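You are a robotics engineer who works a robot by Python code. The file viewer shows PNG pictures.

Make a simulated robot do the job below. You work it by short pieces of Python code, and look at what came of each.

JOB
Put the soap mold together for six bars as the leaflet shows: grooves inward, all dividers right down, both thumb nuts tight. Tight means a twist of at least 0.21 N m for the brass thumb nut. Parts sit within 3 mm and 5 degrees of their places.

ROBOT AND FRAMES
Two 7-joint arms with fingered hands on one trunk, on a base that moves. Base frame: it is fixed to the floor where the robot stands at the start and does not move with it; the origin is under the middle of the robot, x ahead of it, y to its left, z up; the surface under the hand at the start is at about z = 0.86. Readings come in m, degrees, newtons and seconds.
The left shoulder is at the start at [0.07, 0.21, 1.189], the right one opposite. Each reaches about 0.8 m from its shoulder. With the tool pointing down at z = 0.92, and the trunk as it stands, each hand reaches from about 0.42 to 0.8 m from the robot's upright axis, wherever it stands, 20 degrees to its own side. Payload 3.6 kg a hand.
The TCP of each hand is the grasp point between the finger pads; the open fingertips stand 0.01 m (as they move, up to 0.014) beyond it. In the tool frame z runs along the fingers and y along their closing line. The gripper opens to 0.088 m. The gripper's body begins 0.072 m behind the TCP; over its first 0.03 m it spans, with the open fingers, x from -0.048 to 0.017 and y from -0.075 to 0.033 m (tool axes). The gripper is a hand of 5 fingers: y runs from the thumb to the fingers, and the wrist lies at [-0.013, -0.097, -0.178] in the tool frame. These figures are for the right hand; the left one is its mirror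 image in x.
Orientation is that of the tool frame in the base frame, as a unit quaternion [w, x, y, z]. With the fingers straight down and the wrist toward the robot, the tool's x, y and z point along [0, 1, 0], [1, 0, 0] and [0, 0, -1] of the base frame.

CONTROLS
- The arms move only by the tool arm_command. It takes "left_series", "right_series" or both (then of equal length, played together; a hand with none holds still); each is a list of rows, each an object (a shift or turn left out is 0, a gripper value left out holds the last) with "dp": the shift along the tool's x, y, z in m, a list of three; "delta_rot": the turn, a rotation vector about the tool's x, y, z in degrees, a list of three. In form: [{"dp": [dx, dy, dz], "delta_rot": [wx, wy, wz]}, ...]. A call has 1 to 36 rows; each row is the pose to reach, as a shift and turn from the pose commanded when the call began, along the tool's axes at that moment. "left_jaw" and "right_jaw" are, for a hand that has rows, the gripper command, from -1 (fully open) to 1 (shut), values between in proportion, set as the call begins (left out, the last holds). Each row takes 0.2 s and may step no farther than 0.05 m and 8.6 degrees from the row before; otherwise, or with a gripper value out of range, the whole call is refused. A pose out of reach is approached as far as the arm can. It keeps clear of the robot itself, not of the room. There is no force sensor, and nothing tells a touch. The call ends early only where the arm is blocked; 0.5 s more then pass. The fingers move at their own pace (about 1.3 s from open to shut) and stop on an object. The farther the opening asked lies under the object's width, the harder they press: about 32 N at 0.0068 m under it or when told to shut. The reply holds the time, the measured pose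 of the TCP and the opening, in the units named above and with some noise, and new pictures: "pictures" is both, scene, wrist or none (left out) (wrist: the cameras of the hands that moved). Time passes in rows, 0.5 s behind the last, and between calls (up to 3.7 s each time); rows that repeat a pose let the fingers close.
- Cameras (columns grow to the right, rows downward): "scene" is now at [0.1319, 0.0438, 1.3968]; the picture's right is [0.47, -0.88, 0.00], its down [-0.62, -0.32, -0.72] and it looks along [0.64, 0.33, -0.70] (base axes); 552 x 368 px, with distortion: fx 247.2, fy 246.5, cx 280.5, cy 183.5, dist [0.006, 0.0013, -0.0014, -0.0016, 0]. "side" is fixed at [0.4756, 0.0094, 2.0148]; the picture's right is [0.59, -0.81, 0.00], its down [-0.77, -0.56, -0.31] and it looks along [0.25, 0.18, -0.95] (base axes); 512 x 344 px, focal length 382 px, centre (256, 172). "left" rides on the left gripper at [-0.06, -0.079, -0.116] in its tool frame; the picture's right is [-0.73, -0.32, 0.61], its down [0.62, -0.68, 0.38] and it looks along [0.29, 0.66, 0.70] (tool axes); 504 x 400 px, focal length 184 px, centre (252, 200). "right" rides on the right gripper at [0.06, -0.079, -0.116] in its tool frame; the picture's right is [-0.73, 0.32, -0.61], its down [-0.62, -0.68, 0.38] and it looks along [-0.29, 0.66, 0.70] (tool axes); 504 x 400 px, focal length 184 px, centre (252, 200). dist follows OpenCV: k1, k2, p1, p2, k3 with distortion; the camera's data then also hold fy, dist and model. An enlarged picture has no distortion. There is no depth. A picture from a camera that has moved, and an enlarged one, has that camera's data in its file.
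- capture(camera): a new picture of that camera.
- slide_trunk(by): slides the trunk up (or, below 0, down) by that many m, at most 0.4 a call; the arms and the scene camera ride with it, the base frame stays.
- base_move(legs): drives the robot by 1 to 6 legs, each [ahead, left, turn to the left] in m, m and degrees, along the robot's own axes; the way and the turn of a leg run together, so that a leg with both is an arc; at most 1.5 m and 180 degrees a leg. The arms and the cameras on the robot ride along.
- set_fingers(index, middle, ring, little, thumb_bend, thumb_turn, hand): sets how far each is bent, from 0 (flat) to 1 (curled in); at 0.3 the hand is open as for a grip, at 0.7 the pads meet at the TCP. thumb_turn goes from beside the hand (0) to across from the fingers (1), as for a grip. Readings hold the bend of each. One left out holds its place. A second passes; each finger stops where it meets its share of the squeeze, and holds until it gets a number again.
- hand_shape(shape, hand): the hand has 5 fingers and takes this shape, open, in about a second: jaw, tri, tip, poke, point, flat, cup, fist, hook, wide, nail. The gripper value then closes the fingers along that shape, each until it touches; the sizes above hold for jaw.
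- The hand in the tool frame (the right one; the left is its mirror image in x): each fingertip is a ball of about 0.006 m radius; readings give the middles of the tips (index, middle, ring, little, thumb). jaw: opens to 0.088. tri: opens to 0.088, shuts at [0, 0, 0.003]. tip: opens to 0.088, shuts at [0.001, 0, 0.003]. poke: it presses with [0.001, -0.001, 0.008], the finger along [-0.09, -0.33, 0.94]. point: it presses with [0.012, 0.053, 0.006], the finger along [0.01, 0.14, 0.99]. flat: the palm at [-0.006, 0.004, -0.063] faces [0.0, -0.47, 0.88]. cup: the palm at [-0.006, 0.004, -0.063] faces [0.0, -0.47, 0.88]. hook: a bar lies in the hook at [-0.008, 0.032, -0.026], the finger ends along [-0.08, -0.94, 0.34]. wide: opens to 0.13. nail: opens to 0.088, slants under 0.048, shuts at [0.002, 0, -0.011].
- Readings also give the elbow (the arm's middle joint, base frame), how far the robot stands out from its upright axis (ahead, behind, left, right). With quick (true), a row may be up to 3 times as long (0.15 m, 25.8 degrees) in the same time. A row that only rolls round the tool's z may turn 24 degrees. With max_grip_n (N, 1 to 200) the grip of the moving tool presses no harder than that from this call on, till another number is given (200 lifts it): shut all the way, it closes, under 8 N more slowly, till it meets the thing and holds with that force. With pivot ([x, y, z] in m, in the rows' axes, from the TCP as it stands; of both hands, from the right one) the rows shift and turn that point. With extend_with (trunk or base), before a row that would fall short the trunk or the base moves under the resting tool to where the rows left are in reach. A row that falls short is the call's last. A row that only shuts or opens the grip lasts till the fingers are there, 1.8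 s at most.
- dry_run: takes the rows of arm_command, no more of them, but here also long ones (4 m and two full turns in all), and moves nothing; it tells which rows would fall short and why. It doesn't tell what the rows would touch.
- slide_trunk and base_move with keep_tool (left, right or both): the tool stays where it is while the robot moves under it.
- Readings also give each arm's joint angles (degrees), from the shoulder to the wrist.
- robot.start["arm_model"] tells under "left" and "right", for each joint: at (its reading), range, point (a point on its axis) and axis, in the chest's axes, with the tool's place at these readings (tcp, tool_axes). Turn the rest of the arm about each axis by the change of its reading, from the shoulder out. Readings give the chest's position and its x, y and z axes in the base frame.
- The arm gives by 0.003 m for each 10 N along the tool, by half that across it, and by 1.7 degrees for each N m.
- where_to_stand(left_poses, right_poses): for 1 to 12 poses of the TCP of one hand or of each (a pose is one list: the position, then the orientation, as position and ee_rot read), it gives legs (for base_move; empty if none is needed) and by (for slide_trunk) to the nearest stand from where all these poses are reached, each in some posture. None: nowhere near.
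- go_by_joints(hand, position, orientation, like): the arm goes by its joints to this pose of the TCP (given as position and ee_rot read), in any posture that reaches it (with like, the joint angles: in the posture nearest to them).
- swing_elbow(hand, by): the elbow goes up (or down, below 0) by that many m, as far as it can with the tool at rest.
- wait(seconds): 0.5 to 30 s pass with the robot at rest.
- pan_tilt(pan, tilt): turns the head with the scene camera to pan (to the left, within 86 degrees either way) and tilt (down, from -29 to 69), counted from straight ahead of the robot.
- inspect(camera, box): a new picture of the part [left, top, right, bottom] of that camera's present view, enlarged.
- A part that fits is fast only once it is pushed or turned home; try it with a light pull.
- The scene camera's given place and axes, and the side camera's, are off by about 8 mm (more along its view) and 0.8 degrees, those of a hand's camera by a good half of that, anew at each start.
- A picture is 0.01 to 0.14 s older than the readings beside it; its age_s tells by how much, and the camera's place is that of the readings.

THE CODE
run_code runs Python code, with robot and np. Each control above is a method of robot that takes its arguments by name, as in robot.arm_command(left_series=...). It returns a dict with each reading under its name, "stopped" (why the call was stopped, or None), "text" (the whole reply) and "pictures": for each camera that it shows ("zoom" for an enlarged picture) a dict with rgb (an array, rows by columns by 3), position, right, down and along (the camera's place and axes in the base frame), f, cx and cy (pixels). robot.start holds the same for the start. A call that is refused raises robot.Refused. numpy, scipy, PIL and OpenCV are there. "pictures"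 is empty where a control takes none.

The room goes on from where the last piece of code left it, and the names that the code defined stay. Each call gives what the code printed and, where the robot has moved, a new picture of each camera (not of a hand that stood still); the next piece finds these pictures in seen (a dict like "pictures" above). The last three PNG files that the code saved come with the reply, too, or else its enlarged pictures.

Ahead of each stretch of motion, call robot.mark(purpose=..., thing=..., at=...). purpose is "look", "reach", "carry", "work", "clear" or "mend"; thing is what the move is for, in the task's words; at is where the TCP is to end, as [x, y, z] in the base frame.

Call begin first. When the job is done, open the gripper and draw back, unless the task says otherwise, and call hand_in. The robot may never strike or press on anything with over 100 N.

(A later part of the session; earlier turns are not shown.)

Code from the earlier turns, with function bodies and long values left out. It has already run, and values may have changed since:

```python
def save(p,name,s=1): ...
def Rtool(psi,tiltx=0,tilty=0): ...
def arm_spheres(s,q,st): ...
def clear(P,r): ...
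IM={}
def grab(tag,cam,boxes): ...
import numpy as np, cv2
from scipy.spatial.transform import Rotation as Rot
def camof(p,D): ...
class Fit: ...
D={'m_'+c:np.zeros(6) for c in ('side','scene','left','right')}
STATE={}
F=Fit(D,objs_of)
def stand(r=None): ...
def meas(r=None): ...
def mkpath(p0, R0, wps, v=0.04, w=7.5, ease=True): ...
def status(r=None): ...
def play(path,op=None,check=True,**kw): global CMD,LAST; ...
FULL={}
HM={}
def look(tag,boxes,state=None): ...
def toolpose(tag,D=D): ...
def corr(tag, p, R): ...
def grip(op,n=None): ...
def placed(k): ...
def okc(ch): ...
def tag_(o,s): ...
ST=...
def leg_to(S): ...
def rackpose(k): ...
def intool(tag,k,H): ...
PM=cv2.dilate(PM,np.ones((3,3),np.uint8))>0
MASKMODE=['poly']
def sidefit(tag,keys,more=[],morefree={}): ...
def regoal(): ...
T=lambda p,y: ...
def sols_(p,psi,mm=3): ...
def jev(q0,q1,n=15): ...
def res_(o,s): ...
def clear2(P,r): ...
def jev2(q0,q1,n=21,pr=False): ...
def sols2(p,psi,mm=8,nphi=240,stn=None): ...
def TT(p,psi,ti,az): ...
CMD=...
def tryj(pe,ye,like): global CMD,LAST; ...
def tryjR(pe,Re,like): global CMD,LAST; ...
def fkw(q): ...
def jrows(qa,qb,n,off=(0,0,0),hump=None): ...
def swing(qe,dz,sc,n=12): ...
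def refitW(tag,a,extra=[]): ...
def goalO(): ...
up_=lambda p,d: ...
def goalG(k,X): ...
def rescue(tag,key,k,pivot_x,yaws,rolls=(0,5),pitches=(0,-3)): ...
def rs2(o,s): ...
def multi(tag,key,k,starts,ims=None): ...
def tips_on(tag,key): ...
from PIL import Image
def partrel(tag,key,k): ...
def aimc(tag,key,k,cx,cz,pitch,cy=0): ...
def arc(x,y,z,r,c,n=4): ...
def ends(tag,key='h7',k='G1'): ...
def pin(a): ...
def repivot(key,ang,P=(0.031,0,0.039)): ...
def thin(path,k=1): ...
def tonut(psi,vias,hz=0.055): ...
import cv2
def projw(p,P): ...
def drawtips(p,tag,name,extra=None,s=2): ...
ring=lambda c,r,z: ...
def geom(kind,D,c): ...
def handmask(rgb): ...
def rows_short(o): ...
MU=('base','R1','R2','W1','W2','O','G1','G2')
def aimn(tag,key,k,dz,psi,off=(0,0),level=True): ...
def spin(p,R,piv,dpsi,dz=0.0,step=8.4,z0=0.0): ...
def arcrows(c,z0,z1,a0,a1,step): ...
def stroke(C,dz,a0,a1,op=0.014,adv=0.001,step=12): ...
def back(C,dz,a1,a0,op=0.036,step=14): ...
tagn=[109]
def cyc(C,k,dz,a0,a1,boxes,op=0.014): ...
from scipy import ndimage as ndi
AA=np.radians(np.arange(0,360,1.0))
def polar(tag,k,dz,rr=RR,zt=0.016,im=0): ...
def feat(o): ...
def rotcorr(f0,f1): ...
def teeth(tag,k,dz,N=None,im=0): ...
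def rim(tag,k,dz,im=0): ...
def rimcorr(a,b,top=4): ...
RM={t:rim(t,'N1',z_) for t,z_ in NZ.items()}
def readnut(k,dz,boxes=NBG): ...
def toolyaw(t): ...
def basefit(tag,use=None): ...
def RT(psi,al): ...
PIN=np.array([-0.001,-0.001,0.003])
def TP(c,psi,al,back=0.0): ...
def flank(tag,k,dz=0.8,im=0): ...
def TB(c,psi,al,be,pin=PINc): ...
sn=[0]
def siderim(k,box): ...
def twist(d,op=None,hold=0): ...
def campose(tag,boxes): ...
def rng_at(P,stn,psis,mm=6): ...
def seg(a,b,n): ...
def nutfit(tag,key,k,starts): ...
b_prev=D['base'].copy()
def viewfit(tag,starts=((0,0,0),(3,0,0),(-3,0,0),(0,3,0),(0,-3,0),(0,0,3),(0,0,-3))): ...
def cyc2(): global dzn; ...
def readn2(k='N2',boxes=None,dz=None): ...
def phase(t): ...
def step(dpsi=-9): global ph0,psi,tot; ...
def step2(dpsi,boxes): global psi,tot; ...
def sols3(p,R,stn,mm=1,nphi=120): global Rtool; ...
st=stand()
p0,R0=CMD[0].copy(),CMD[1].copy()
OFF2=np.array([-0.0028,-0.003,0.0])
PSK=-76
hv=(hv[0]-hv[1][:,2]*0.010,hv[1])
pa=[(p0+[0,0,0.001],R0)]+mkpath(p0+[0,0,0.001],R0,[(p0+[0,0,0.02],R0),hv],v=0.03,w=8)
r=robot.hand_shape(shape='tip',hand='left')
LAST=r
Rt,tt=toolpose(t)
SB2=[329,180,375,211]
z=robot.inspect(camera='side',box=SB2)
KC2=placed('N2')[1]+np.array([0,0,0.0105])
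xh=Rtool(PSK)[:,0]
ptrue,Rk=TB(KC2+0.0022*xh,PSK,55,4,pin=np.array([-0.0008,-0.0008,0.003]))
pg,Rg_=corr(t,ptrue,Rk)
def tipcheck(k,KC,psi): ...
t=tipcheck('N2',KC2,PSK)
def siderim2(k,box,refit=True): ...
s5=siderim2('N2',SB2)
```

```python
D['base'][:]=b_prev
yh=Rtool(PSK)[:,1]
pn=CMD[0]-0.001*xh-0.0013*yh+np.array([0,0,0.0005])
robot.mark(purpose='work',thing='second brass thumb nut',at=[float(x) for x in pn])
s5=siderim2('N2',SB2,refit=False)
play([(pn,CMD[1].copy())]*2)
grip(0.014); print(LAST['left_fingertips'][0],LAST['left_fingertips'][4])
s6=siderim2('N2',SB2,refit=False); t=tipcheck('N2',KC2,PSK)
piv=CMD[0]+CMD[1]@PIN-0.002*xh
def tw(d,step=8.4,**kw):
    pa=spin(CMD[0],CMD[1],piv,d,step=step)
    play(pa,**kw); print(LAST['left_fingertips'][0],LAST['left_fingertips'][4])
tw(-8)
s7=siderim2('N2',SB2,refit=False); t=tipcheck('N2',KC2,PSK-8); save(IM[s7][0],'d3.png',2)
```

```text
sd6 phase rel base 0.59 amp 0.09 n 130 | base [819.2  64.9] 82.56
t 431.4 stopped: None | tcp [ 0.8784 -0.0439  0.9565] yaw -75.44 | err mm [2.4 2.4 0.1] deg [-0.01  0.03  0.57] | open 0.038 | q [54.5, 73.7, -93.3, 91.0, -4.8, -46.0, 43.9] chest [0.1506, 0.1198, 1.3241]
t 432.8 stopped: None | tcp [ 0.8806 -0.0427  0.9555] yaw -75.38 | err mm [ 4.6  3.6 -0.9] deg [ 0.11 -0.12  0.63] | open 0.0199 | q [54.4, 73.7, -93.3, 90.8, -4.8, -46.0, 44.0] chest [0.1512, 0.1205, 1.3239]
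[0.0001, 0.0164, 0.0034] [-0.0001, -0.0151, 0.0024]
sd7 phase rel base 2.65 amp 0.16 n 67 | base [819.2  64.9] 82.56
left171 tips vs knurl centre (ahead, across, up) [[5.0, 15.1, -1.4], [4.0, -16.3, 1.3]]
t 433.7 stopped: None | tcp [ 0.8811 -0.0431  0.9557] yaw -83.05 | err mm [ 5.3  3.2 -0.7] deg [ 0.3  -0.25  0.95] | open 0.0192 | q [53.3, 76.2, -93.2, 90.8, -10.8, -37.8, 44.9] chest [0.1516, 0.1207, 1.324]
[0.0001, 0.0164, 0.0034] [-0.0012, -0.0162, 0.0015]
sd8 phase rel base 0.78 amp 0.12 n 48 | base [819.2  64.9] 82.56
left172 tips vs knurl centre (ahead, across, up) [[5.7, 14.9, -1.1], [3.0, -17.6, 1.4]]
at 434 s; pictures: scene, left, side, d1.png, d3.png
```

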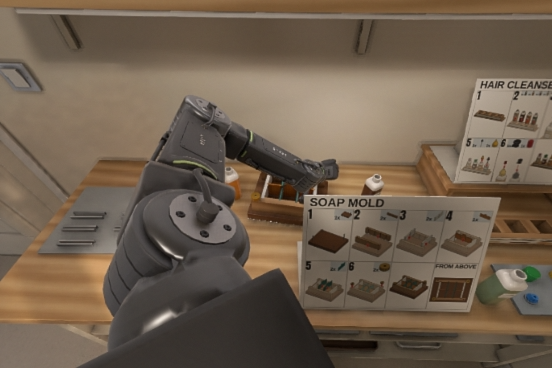

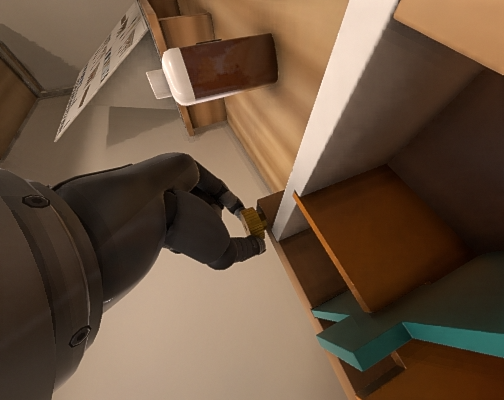

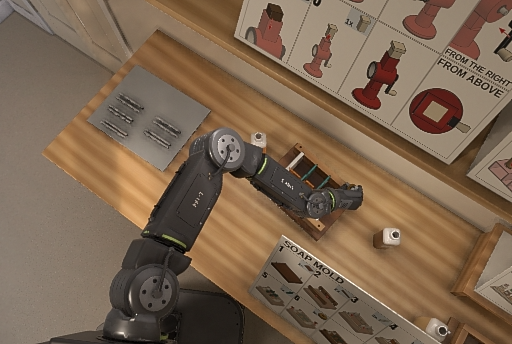

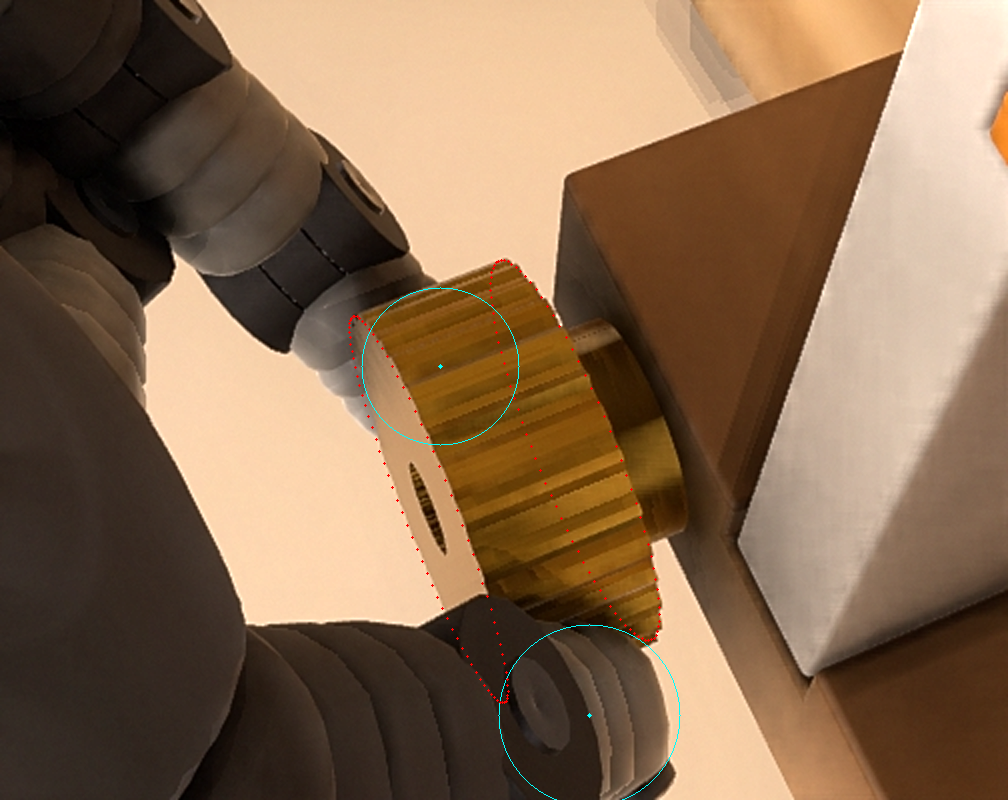

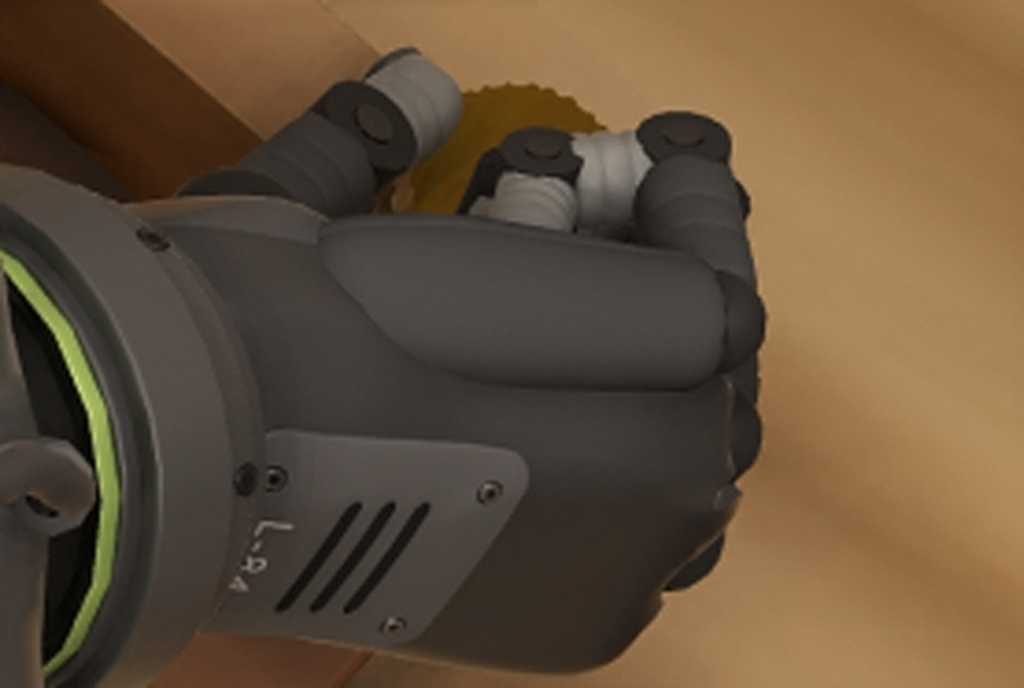

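```python
def nutrefit(t,k):
    # refit only the nut in the zoom picture, keep result per tag
    key='in_'+k; x0=D[key].copy(); keep=HM[t].copy()
    rgb=FULL[t]['rgb']; h=cv2.cvtColor(np.ascontiguousarray(rgb),cv2.COLOR_RGB2HSV)
    m=np.zeros(PM.shape,np.uint8); m[200:252,232:295]=1
    br_=((h[...,1]>150)&(h[...,0]>12)&(h[...,0]<32)&(m>0)).astype(np.uint8)
    br_=cv2.dilate(cv2.morphologyEx(br_,cv2.MORPH_CLOSE,np.ones((3,3),np.uint8)),np.ones((5,5),np.uint8))
    HM[t]=~(br_>0)
    F.run([IM[t][0]],{key:(x0,np.array([0.0008,0.0008,0.0008,1e-4,1e-4,1e-4]))},rads=(12,8,5,3),use=[k],verbose=False)
    x=D[key].copy(); c=placed(k)[1].copy(); D[key][:]=x0; HM[t]=keep
    return c,x-x0
def strip(t,k):
    c,dx=nutrefit(t,k); p=IM[t][0]; Rc,tc=camof(p,D)
    a0=np.degrees(np.arctan2(tc[1]-c[1],tc[0]-c[0]))%360
    aa=np.radians(np.arange(0,360,0.25)); hs=np.arange(0.0035,0.0180,0.00015)
    P=np.stack([np.tile(c[0]+0.014*np.cos(aa),(len(hs),1)),np.tile(c[1]+0.014*np.sin(aa),(len(hs),1)),np.repeat((c[2]+hs)[:,None],len(aa),1)],-1)
    uv,_=projw(p,P.reshape(-1,3)); rgb=p['rgb'].astype(float)
    o=np.stack([ndi.map_coordinates(rgb[...,j],[uv[:,1],uv[:,0]],order=1) for j in range(3)],-1).reshape(len(hs),len(aa),3)[::-1]
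    rel=(np.degrees(aa)-a0+180)%360-180
    o[:,np.abs(rel)>75]=0
    print(t,np.round(dx[:3]*1000,2),'view az',round(a0,1))
    return o,rel
SP={t_:strip(t_,'N2') for t_ in ('left169','left170','left171','left172')}
def showstrips(tags,lo=80,hi=230):
    Image.fromarray(np.clip(np.vstack([SP[t_][0][:,lo*4:hi*4] for t_ in tags])*1.8,0,255).astype(np.uint8)).resize(((hi-lo)*8,97*len(tags)*2),Image.BICUBIC).save('d1.png')
showstrips(list(SP))
```

```text
left169 [-0.    1.01  0.05] view az 163.4
left170 [-0.16  0.25 -0.25] view az 161.7
left171 [-0.52  0.35 -0.29] view az 160.6
left172 [-0.15  0.26 -0.11] view az 153.1
at 434 s; pictures: d1.png
```

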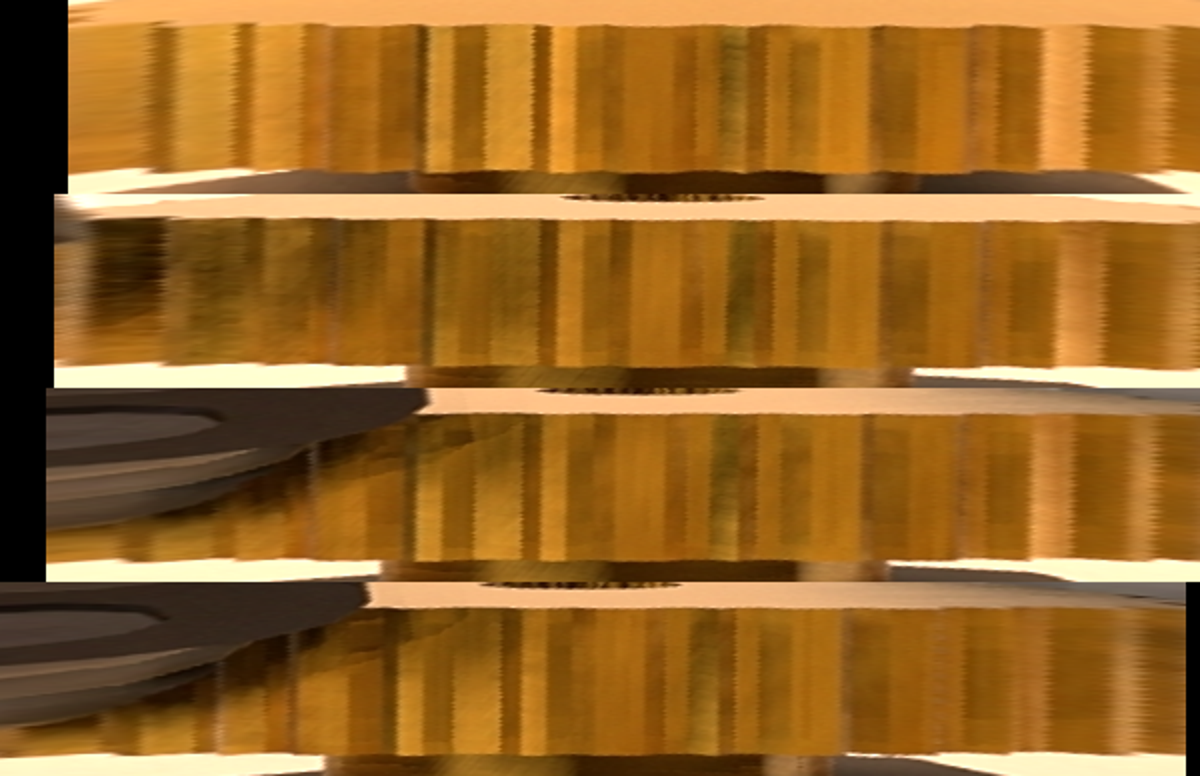

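```python
robot.mark(purpose="work",thing="second brass thumb nut: tighten",at=[0.876,-0.046,0.956])
tw(-16.8,8.4)
PSK2=PSK-8-16.8
t=tipcheck('N2',KC2,PSK2)
SP[t]=strip(t,'N2')
print(list(SP.keys()))
showstrips(['left169','left170','left171','left172',t],60,230)
```

```text
t 434.9 stopped: None | tcp [ 0.8843 -0.0471  0.9567] yaw -100.05 | err mm [ 8.8 -0.7  0.3] deg [-0.09 -0.31  0.75] | open 0.0176 | q [47.2, 79.9, -88.0, 86.9, -37.3, -18.4, 60.8] chest [0.1526, 0.1197, 1.3247]
[0.0001, 0.0121, 0.0018] [0.0009, -0.0141, 0.0015]
left173 tips vs knurl centre (ahead, across, up) [[9.8, 10.8, 1.0], [9.6, -15.3, 3.7]]
left173 [0.29 0.71 0.01] view az 135.3
['left169', 'left170', 'left171', 'left172', 'left173']
at 435 s; pictures: scene, left, side, d1.png
```

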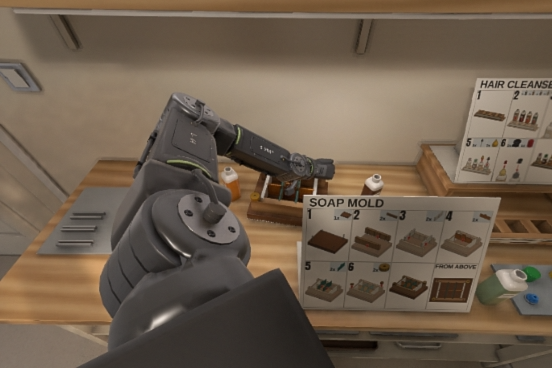

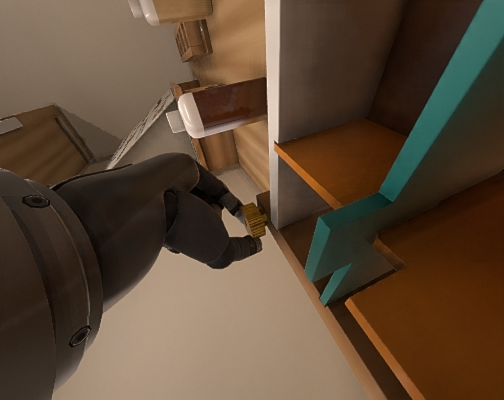

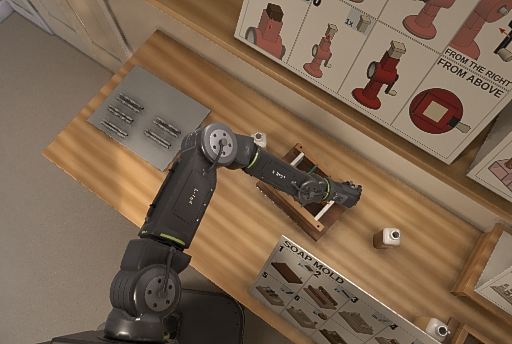

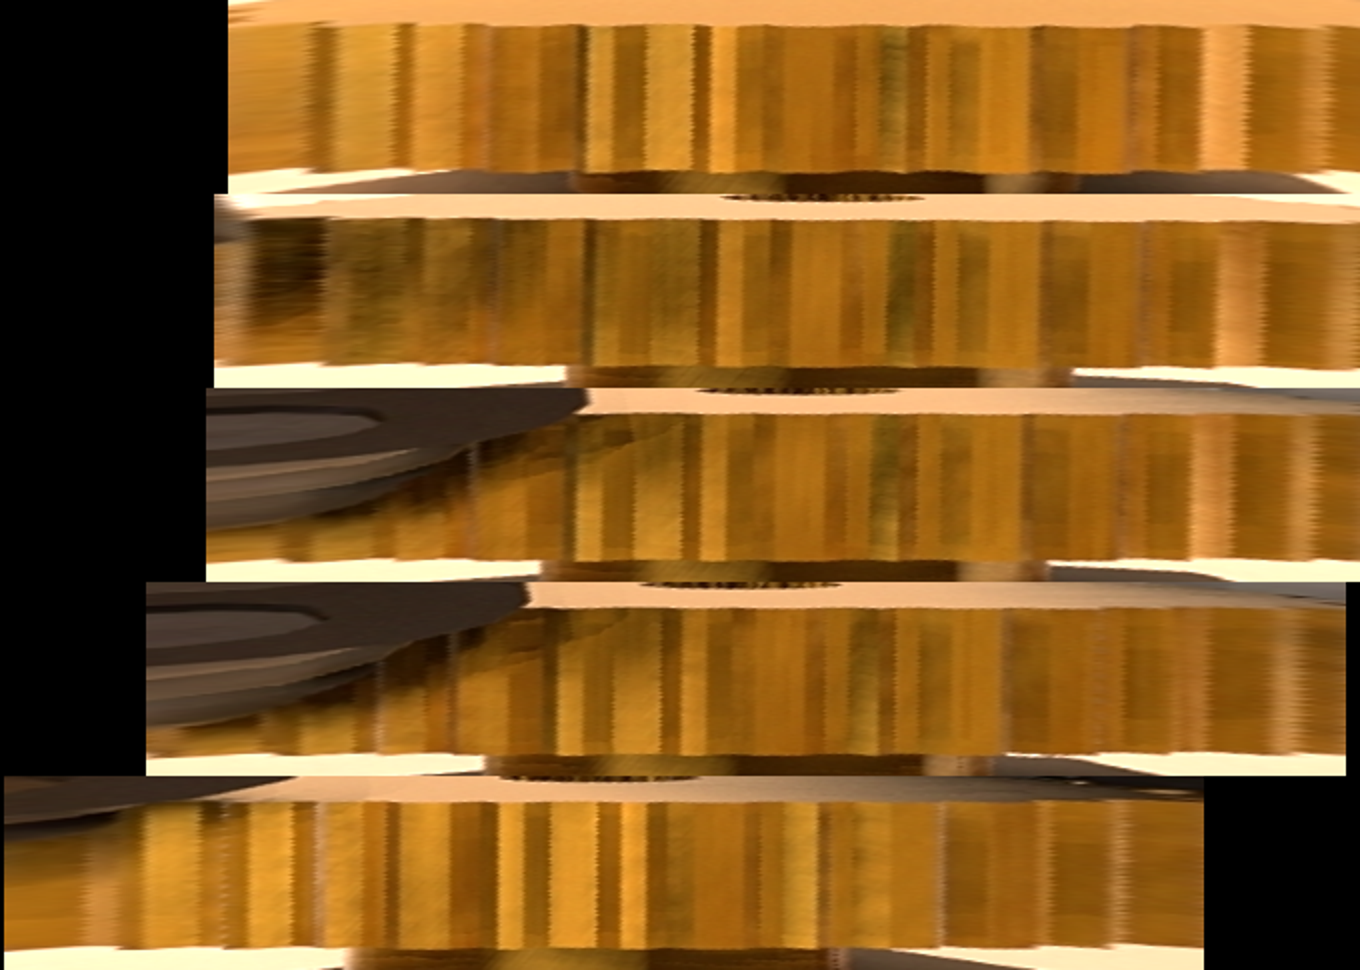

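```python
r=robot.capture(camera='left'); print([k for k in r.keys()])
for t_ in ['left169','left170','left171','left172','left173']:
    Rt,tt=toolpose(t_); p=IM[t_][0]
    print(t_,np.round(tt*1000,2),np.round(Rot.from_matrix(Rt).as_euler('ZYX',degrees=True),2),np.round(D['n_'+t_][:3]*1000,2),np.round(np.degrees(D['n_'+t_][3:]),2))
print(np.round(Rot.from_matrix(CMD[1]).as_euler('ZYX',degrees=True),2))
z=robot.inspect(camera='side',box=[240,130,380,250]); save(z['pictures']['zoom']['rgb'],'d2.png') if False else Image.fromarray(z['pictures']['zoom']['rgb']).save('d2.png')
```

```text
['stopped', 'text', 'taken', 'pictures']
left169 [865.56 -44.71 975.39] [   8.12  -54.89 -172.8 ] [ 3.51  1.   -1.93] [0.52 0.01 0.45]
left170 [878.77 -44.07 953.05] [   7.8   -54.87 -172.54] [ 2.15  0.85 -1.88] [0.58 0.03 0.61]
left171 [879.6  -41.11 954.17] [   8.08  -54.9  -172.65] [ 2.29  1.64 -2.44] [ 0.58 -0.06  0.54]
left172 [880.32 -41.22 954.54] [   0.5   -55.05 -172.56] [ 2.4   0.44 -1.48] [0.47 0.01 0.39]
left173 [885.96 -43.06 955.35] [ -15.63  -55.11 -173.14] [ 1.35  1.23 -2.32] [-0.14  0.04  0.2 ]
[ -16.3   -54.71 -173.29]
at 435 s; pictures: d2.png
```

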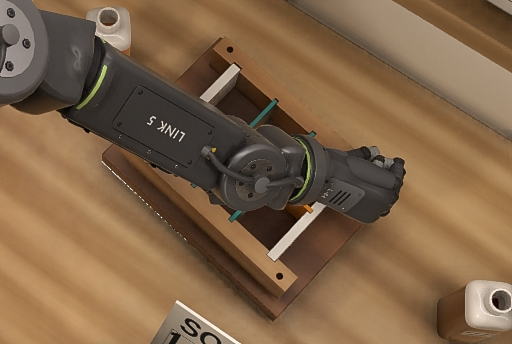

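```python
def pv(t_):
    Rt,tt=toolpose(t_); return Rt,tt
L0=dict(LAST)
grip(0.038)
t=tipcheck('N2',KC2,PSK2)
SP[t]=strip(t,'N2')
showstrips(['left172','left173',t],60,230)
Ra,ta=pv('left173'); Rb,tb=pv(t)
print('loaded-unloaded by camera: mm',np.round((ta-tb)*1000,2),'deg',np.round(Rot.from_matrix(Ra@Rb.T).as_rotvec(degrees=True),2))
pa_,Ra_=meas(L0); pb_,Rb_=meas(LAST)
print('by readings: mm',np.round((pa_-pb_)*1000,2),'deg',np.round(Rot.from_matrix(Ra_@Rb_.T).as_rotvec(degrees=True),2))
print(L0['left_joint angles'],LAST['left_joint angles']); print(L0['chest position'],L0['chest axes'],LAST['chest position'],LAST['chest axes'])
print(np.round(D['n_'+t][:3]*1000,2),np.round(np.degrees(D['n_'+t][3:]),2))
```

```text
t 436.6 stopped: None | tcp [ 0.8786 -0.045   0.9569] yaw -100.26 | err mm [3.1 1.4 0.5] deg [ 0.04 -0.05  0.56] | open 0.0388 | q [47.2, 80.0, -88.2, 87.3, -37.1, -18.3, 60.5] chest [0.1511, 0.1208, 1.3241]
left174 tips vs knurl centre (ahead, across, up) [[4.9, 24.2, -0.3], [5.0, -27.2, 3.4]]
left174 [0.67 0.82 0.16] view az 136.3
loaded-unloaded by camera: mm [ 5.2  -0.77 -0.16] deg [-0.13 -0.24  0.27]
by readings: mm [ 5.7 -2.1 -0.2] deg [-0.13 -0.25  0.19]
[47.2, 79.9, -88.0, 86.9, -37.3, -18.4, 60.8] [47.2, 80.0, -88.2, 87.3, -37.1, -18.3, 60.5]
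[0.1526, 0.1197, 1.3247] [[0.5019, -0.8649, -0.0039], [0.8649, 0.5019, -0.0036], [0.005, -0.0016, 1.0]] [0.1511, 0.1208, 1.3241] [[0.5021, -0.8648, -0.0023], [0.8648, 0.5021, -0.0018], [0.0028, -0.0011, 1.0]]
[ 2.6   1.65 -0.61] [-0.03  0.08  0.14]
at 437 s; pictures: scene, left, side, d1.png
```

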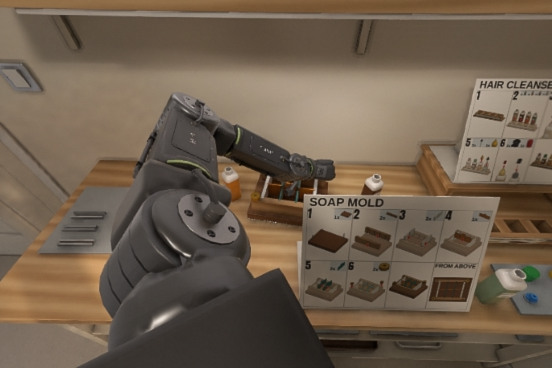

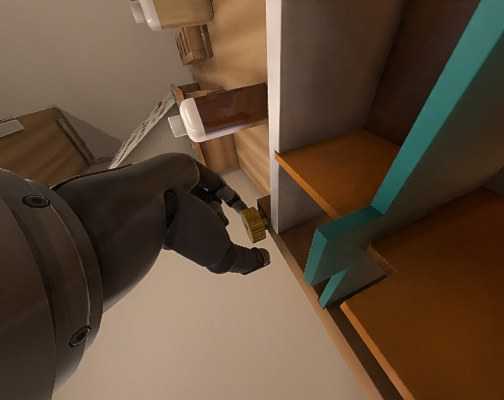

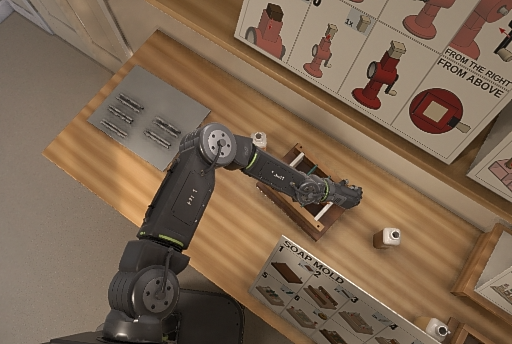

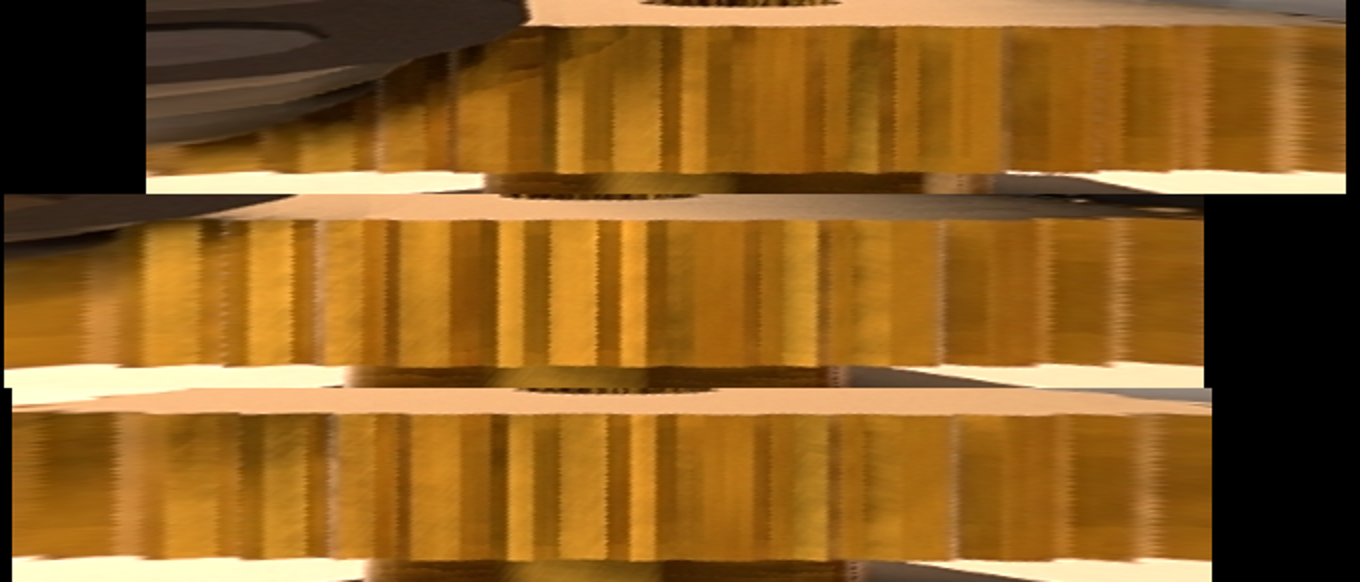

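```python
print(LAST['left_fingertips'][0],LAST['left_fingertips'][4])
TC=np.array([[0.0001,0.0185,0.0034],[-0.0012,-0.0185,0.0015]])
def predtips(t_,KC,psi):
    Rt,tt=toolpose(t_); return np.round((TC@Rt.T+tt-KC)@Rtool(psi)*[1,1,-1]*1000,1).tolist()
for t_,ps in [('left170',-76),('left171',-76),('left172',-84),('left174',PSK2)]: print(t_,predtips(t_,KC2,ps))
print(np.round(Rtool(-76),3))
```

```text
[-0.0002, 0.0254, 0.0024] [0.0003, -0.0261, 0.0028]
left170 [[3.4, 19.8, -2.7], [1.2, -17.1, 0.1]]
left171 [[5.0, 17.2, -1.6], [2.7, -19.7, 1.1]]
left172 [[5.7, 17.0, -1.2], [3.0, -19.9, 1.5]]
left174 [[5.8, 17.3, -0.2], [3.2, -19.6, 2.4]]
[[ 0.97   0.242  0.   ]
 [ 0.242 -0.97   0.   ]
 [ 0.     0.    -1.   ]]
at 437 s; pictures: none, as the robot has not moved
```

```python
robot.mark(purpose="reach",thing="second brass thumb nut: new hold for tightening",at=[0.874,-0.046,0.956])
pa=spin(CMD[0],CMD[1],piv,24.8,step=8.4)
ah=Rtool(-76)[:,0]
pa=[(p+(-0.0018*ah+np.array([0,0,-0.0005]))*(i+1)/len(pa),R) for i,(p,R) in enumerate(pa)]
play(pa)
t=tipcheck('N2',KC2,-76); print(predtips(t,KC2,-76))
Rt,tt=toolpose(t); print('true-cmd',np.round((tt-CMD[0])*1000,1))
SP[t]=strip(t,'N2')
showstrips(['left170','left174',t],60,230)
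```

```text
t 437.8 stopped: None | tcp [ 0.8758 -0.045   0.9572] yaw -75.60 | err mm [1.5 1.7 1.3] deg [0.17 0.21 0.42] | open 0.0388 | q [53.1, 73.8, -91.4, 91.5, -4.1, -46.1, 42.7] chest [0.1511, 0.1205, 1.3241]
left175 tips vs knurl centre (ahead, across, up) [[1.9, 25.5, -0.9], [2.1, -25.8, 3.2]]
[[2.8, 18.6, -0.7], [0.3, -18.3, 2.2]]
true-cmd [ 3.5  3.7 -0.7]
left175 [ 0.25 -0.31 -0.36] view az 162.1
at 438 s; pictures: scene, left, side, d1.png
```

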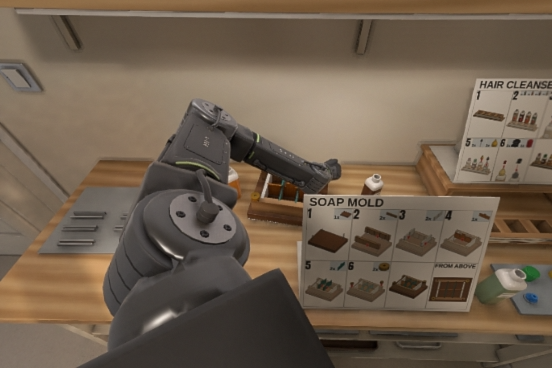

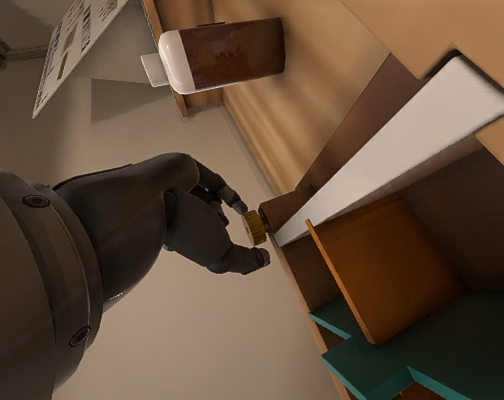

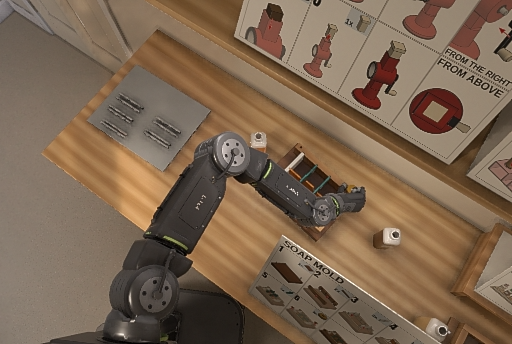

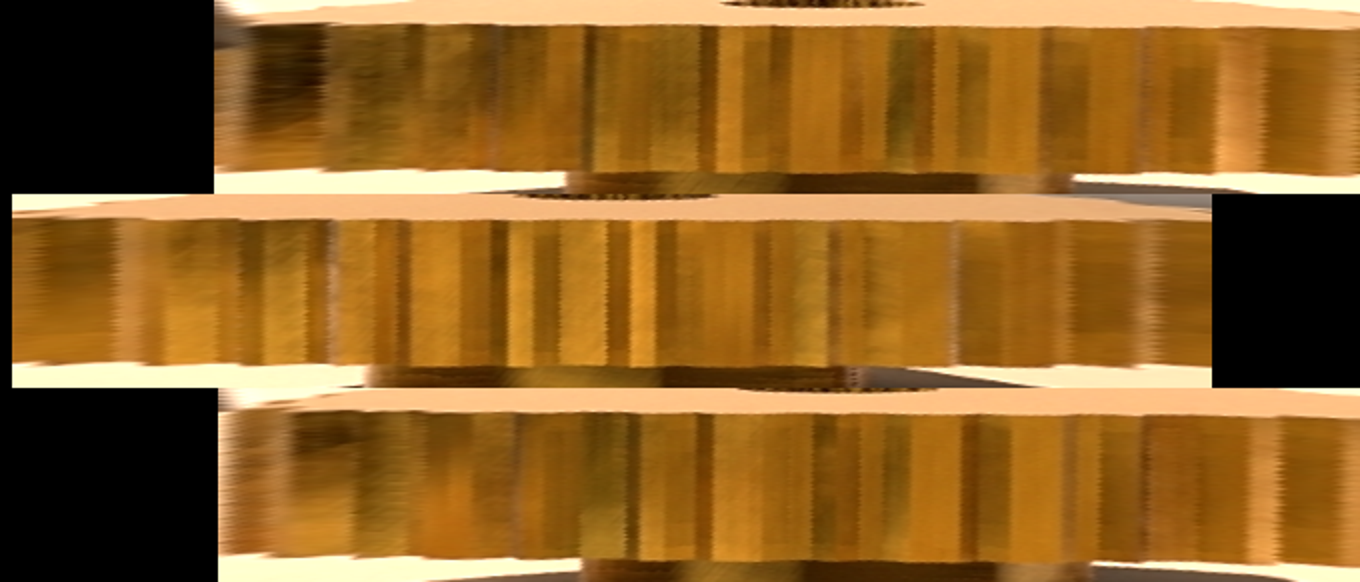

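```python
robot.mark(purpose="work",thing="second brass thumb nut: tighten",at=[0.874,-0.046,0.956])
piv=np.array([0.8743,-0.0464,0.954])
pa=spin(CMD[0],CMD[1],piv,-26,step=13.1)
print(okc(spin(CMD[0],CMD[1],piv,-26,step=8.4))[0])
grip(0.011)
print(LAST['left_fingertips'][0],LAST['left_fingertips'][4])
play(pa,check=False,quick=True)
print(LAST['left_fingertips'][0],LAST['left_fingertips'][4])
t=tipcheck('N2',KC2,-102)
SP[t]=strip(t,'N2')
showstrips(['left173','left174',t],60,230)
```

```text
True
t 439.3 stopped: None | tcp [ 0.8791 -0.0432  0.9561] yaw -75.64 | err mm [4.8 3.5 0.2] deg [0.08 0.15 0.38] | open 0.0191 | q [53.0, 73.8, -91.4, 91.1, -4.5, -45.9, 43.0] chest [0.1519, 0.1202, 1.3243]
[-0.001, 0.0147, 0.0015] [-0.0002, -0.0155, 0.0021]
t 440.3 stopped: None | tcp [ 0.8794 -0.0525  0.9578] yaw -101.03 | err mm [ 5.3 -5.8  1.9] deg [-0.23 -0.31  0.97] | open 0.0096 | q [45.4, 79.8, -85.7, 87.0, -38.6, -17.7, 61.2] chest [0.1538, 0.1155, 1.3242]
[-0.001, 0.0063, 0.0012] [0.0023, 0.0051, -0.0038]
left176 tips vs knurl centre (ahead, across, up) [[12.2, 10.5, 2.2], [9.9, 9.7, 7.8]]
left176 [ 0.1   0.5  -0.04] view az 136.8
at 440 s; pictures: scene, right, left, side, d1.png
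```

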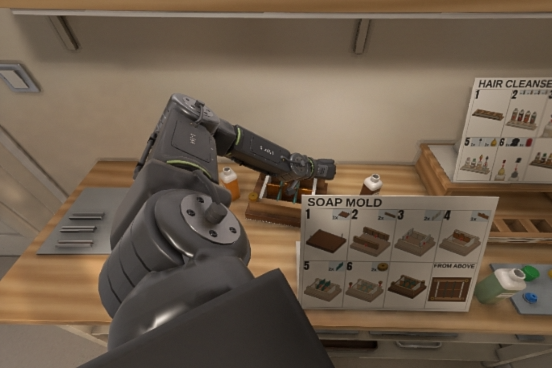

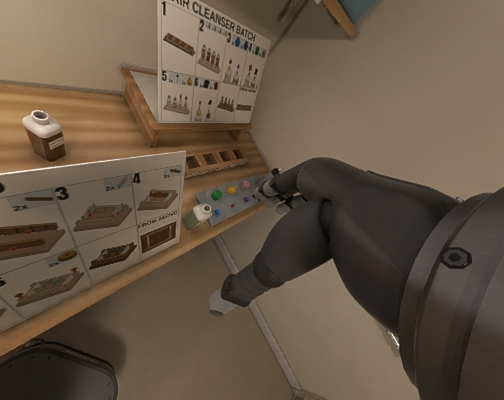

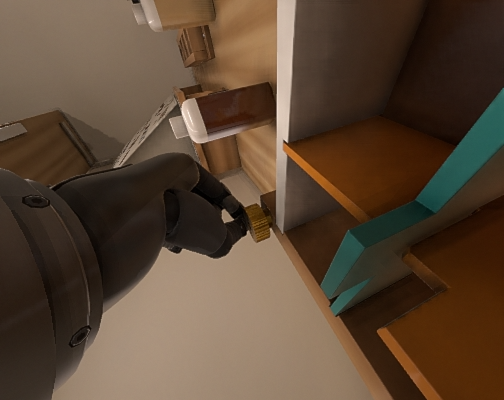

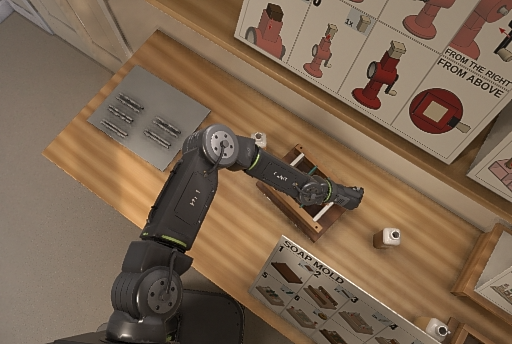

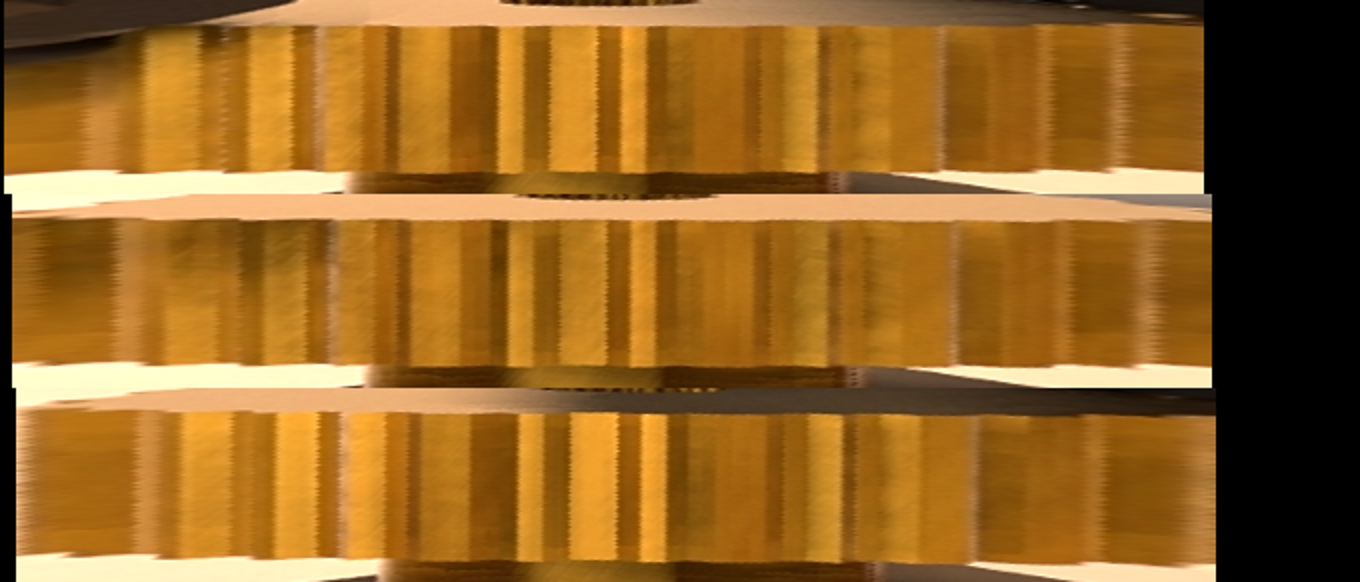

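```python
robot.mark(purpose="mend",thing="second brass thumb nut: thumb slipped, let go",at=[0.874,-0.047,0.959])
p0,R0=CMD
play([(p0+np.array([0,0,0.002]),R0),(p0+np.array([0,0,0.003]),R0),(p0+np.array([0,0,0.003]),R0)],op=0.040)
print(LAST['left_fingertips'][0],LAST['left_fingertips'][4])
t=tipcheck('N2',KC2,-102)
Rt,tt=toolpose(t); print('true-cmd',np.round((tt-CMD[0])*1000,1), np.round(D['n_'+t][:3]*1000,2),np.round(np.degrees(D['n_'+t][3:]),2))
SP[t]=strip(t,'N2')
showstrips(['left174','left176',t],60,230)
```

```text
t 441.6 stopped: None | tcp [ 0.8762 -0.0443  0.9594] yaw -101.49 | err mm [2.1 2.4 0.5] deg [ 0.15 -0.23  0.51] | open 0.0419 | q [45.3, 80.7, -85.9, 88.0, -38.4, -17.3, 60.6] chest [0.1508, 0.1198, 1.3245]
[-0.0002, 0.0269, 0.0028] [0.0003, -0.0273, 0.0025]
left177 tips vs knurl centre (ahead, across, up) [[7.8, 24.1, 2.1], [6.4, -29.8, 6.6]]
true-cmd [ 9.   5.3 -0.5] [2.79 3.46 1.11] [-0.98  0.43 -0.11]
left177 [0.36 1.64 0.22] view az 135.0
at 442 s; pictures: scene, left, side, d1.png
```

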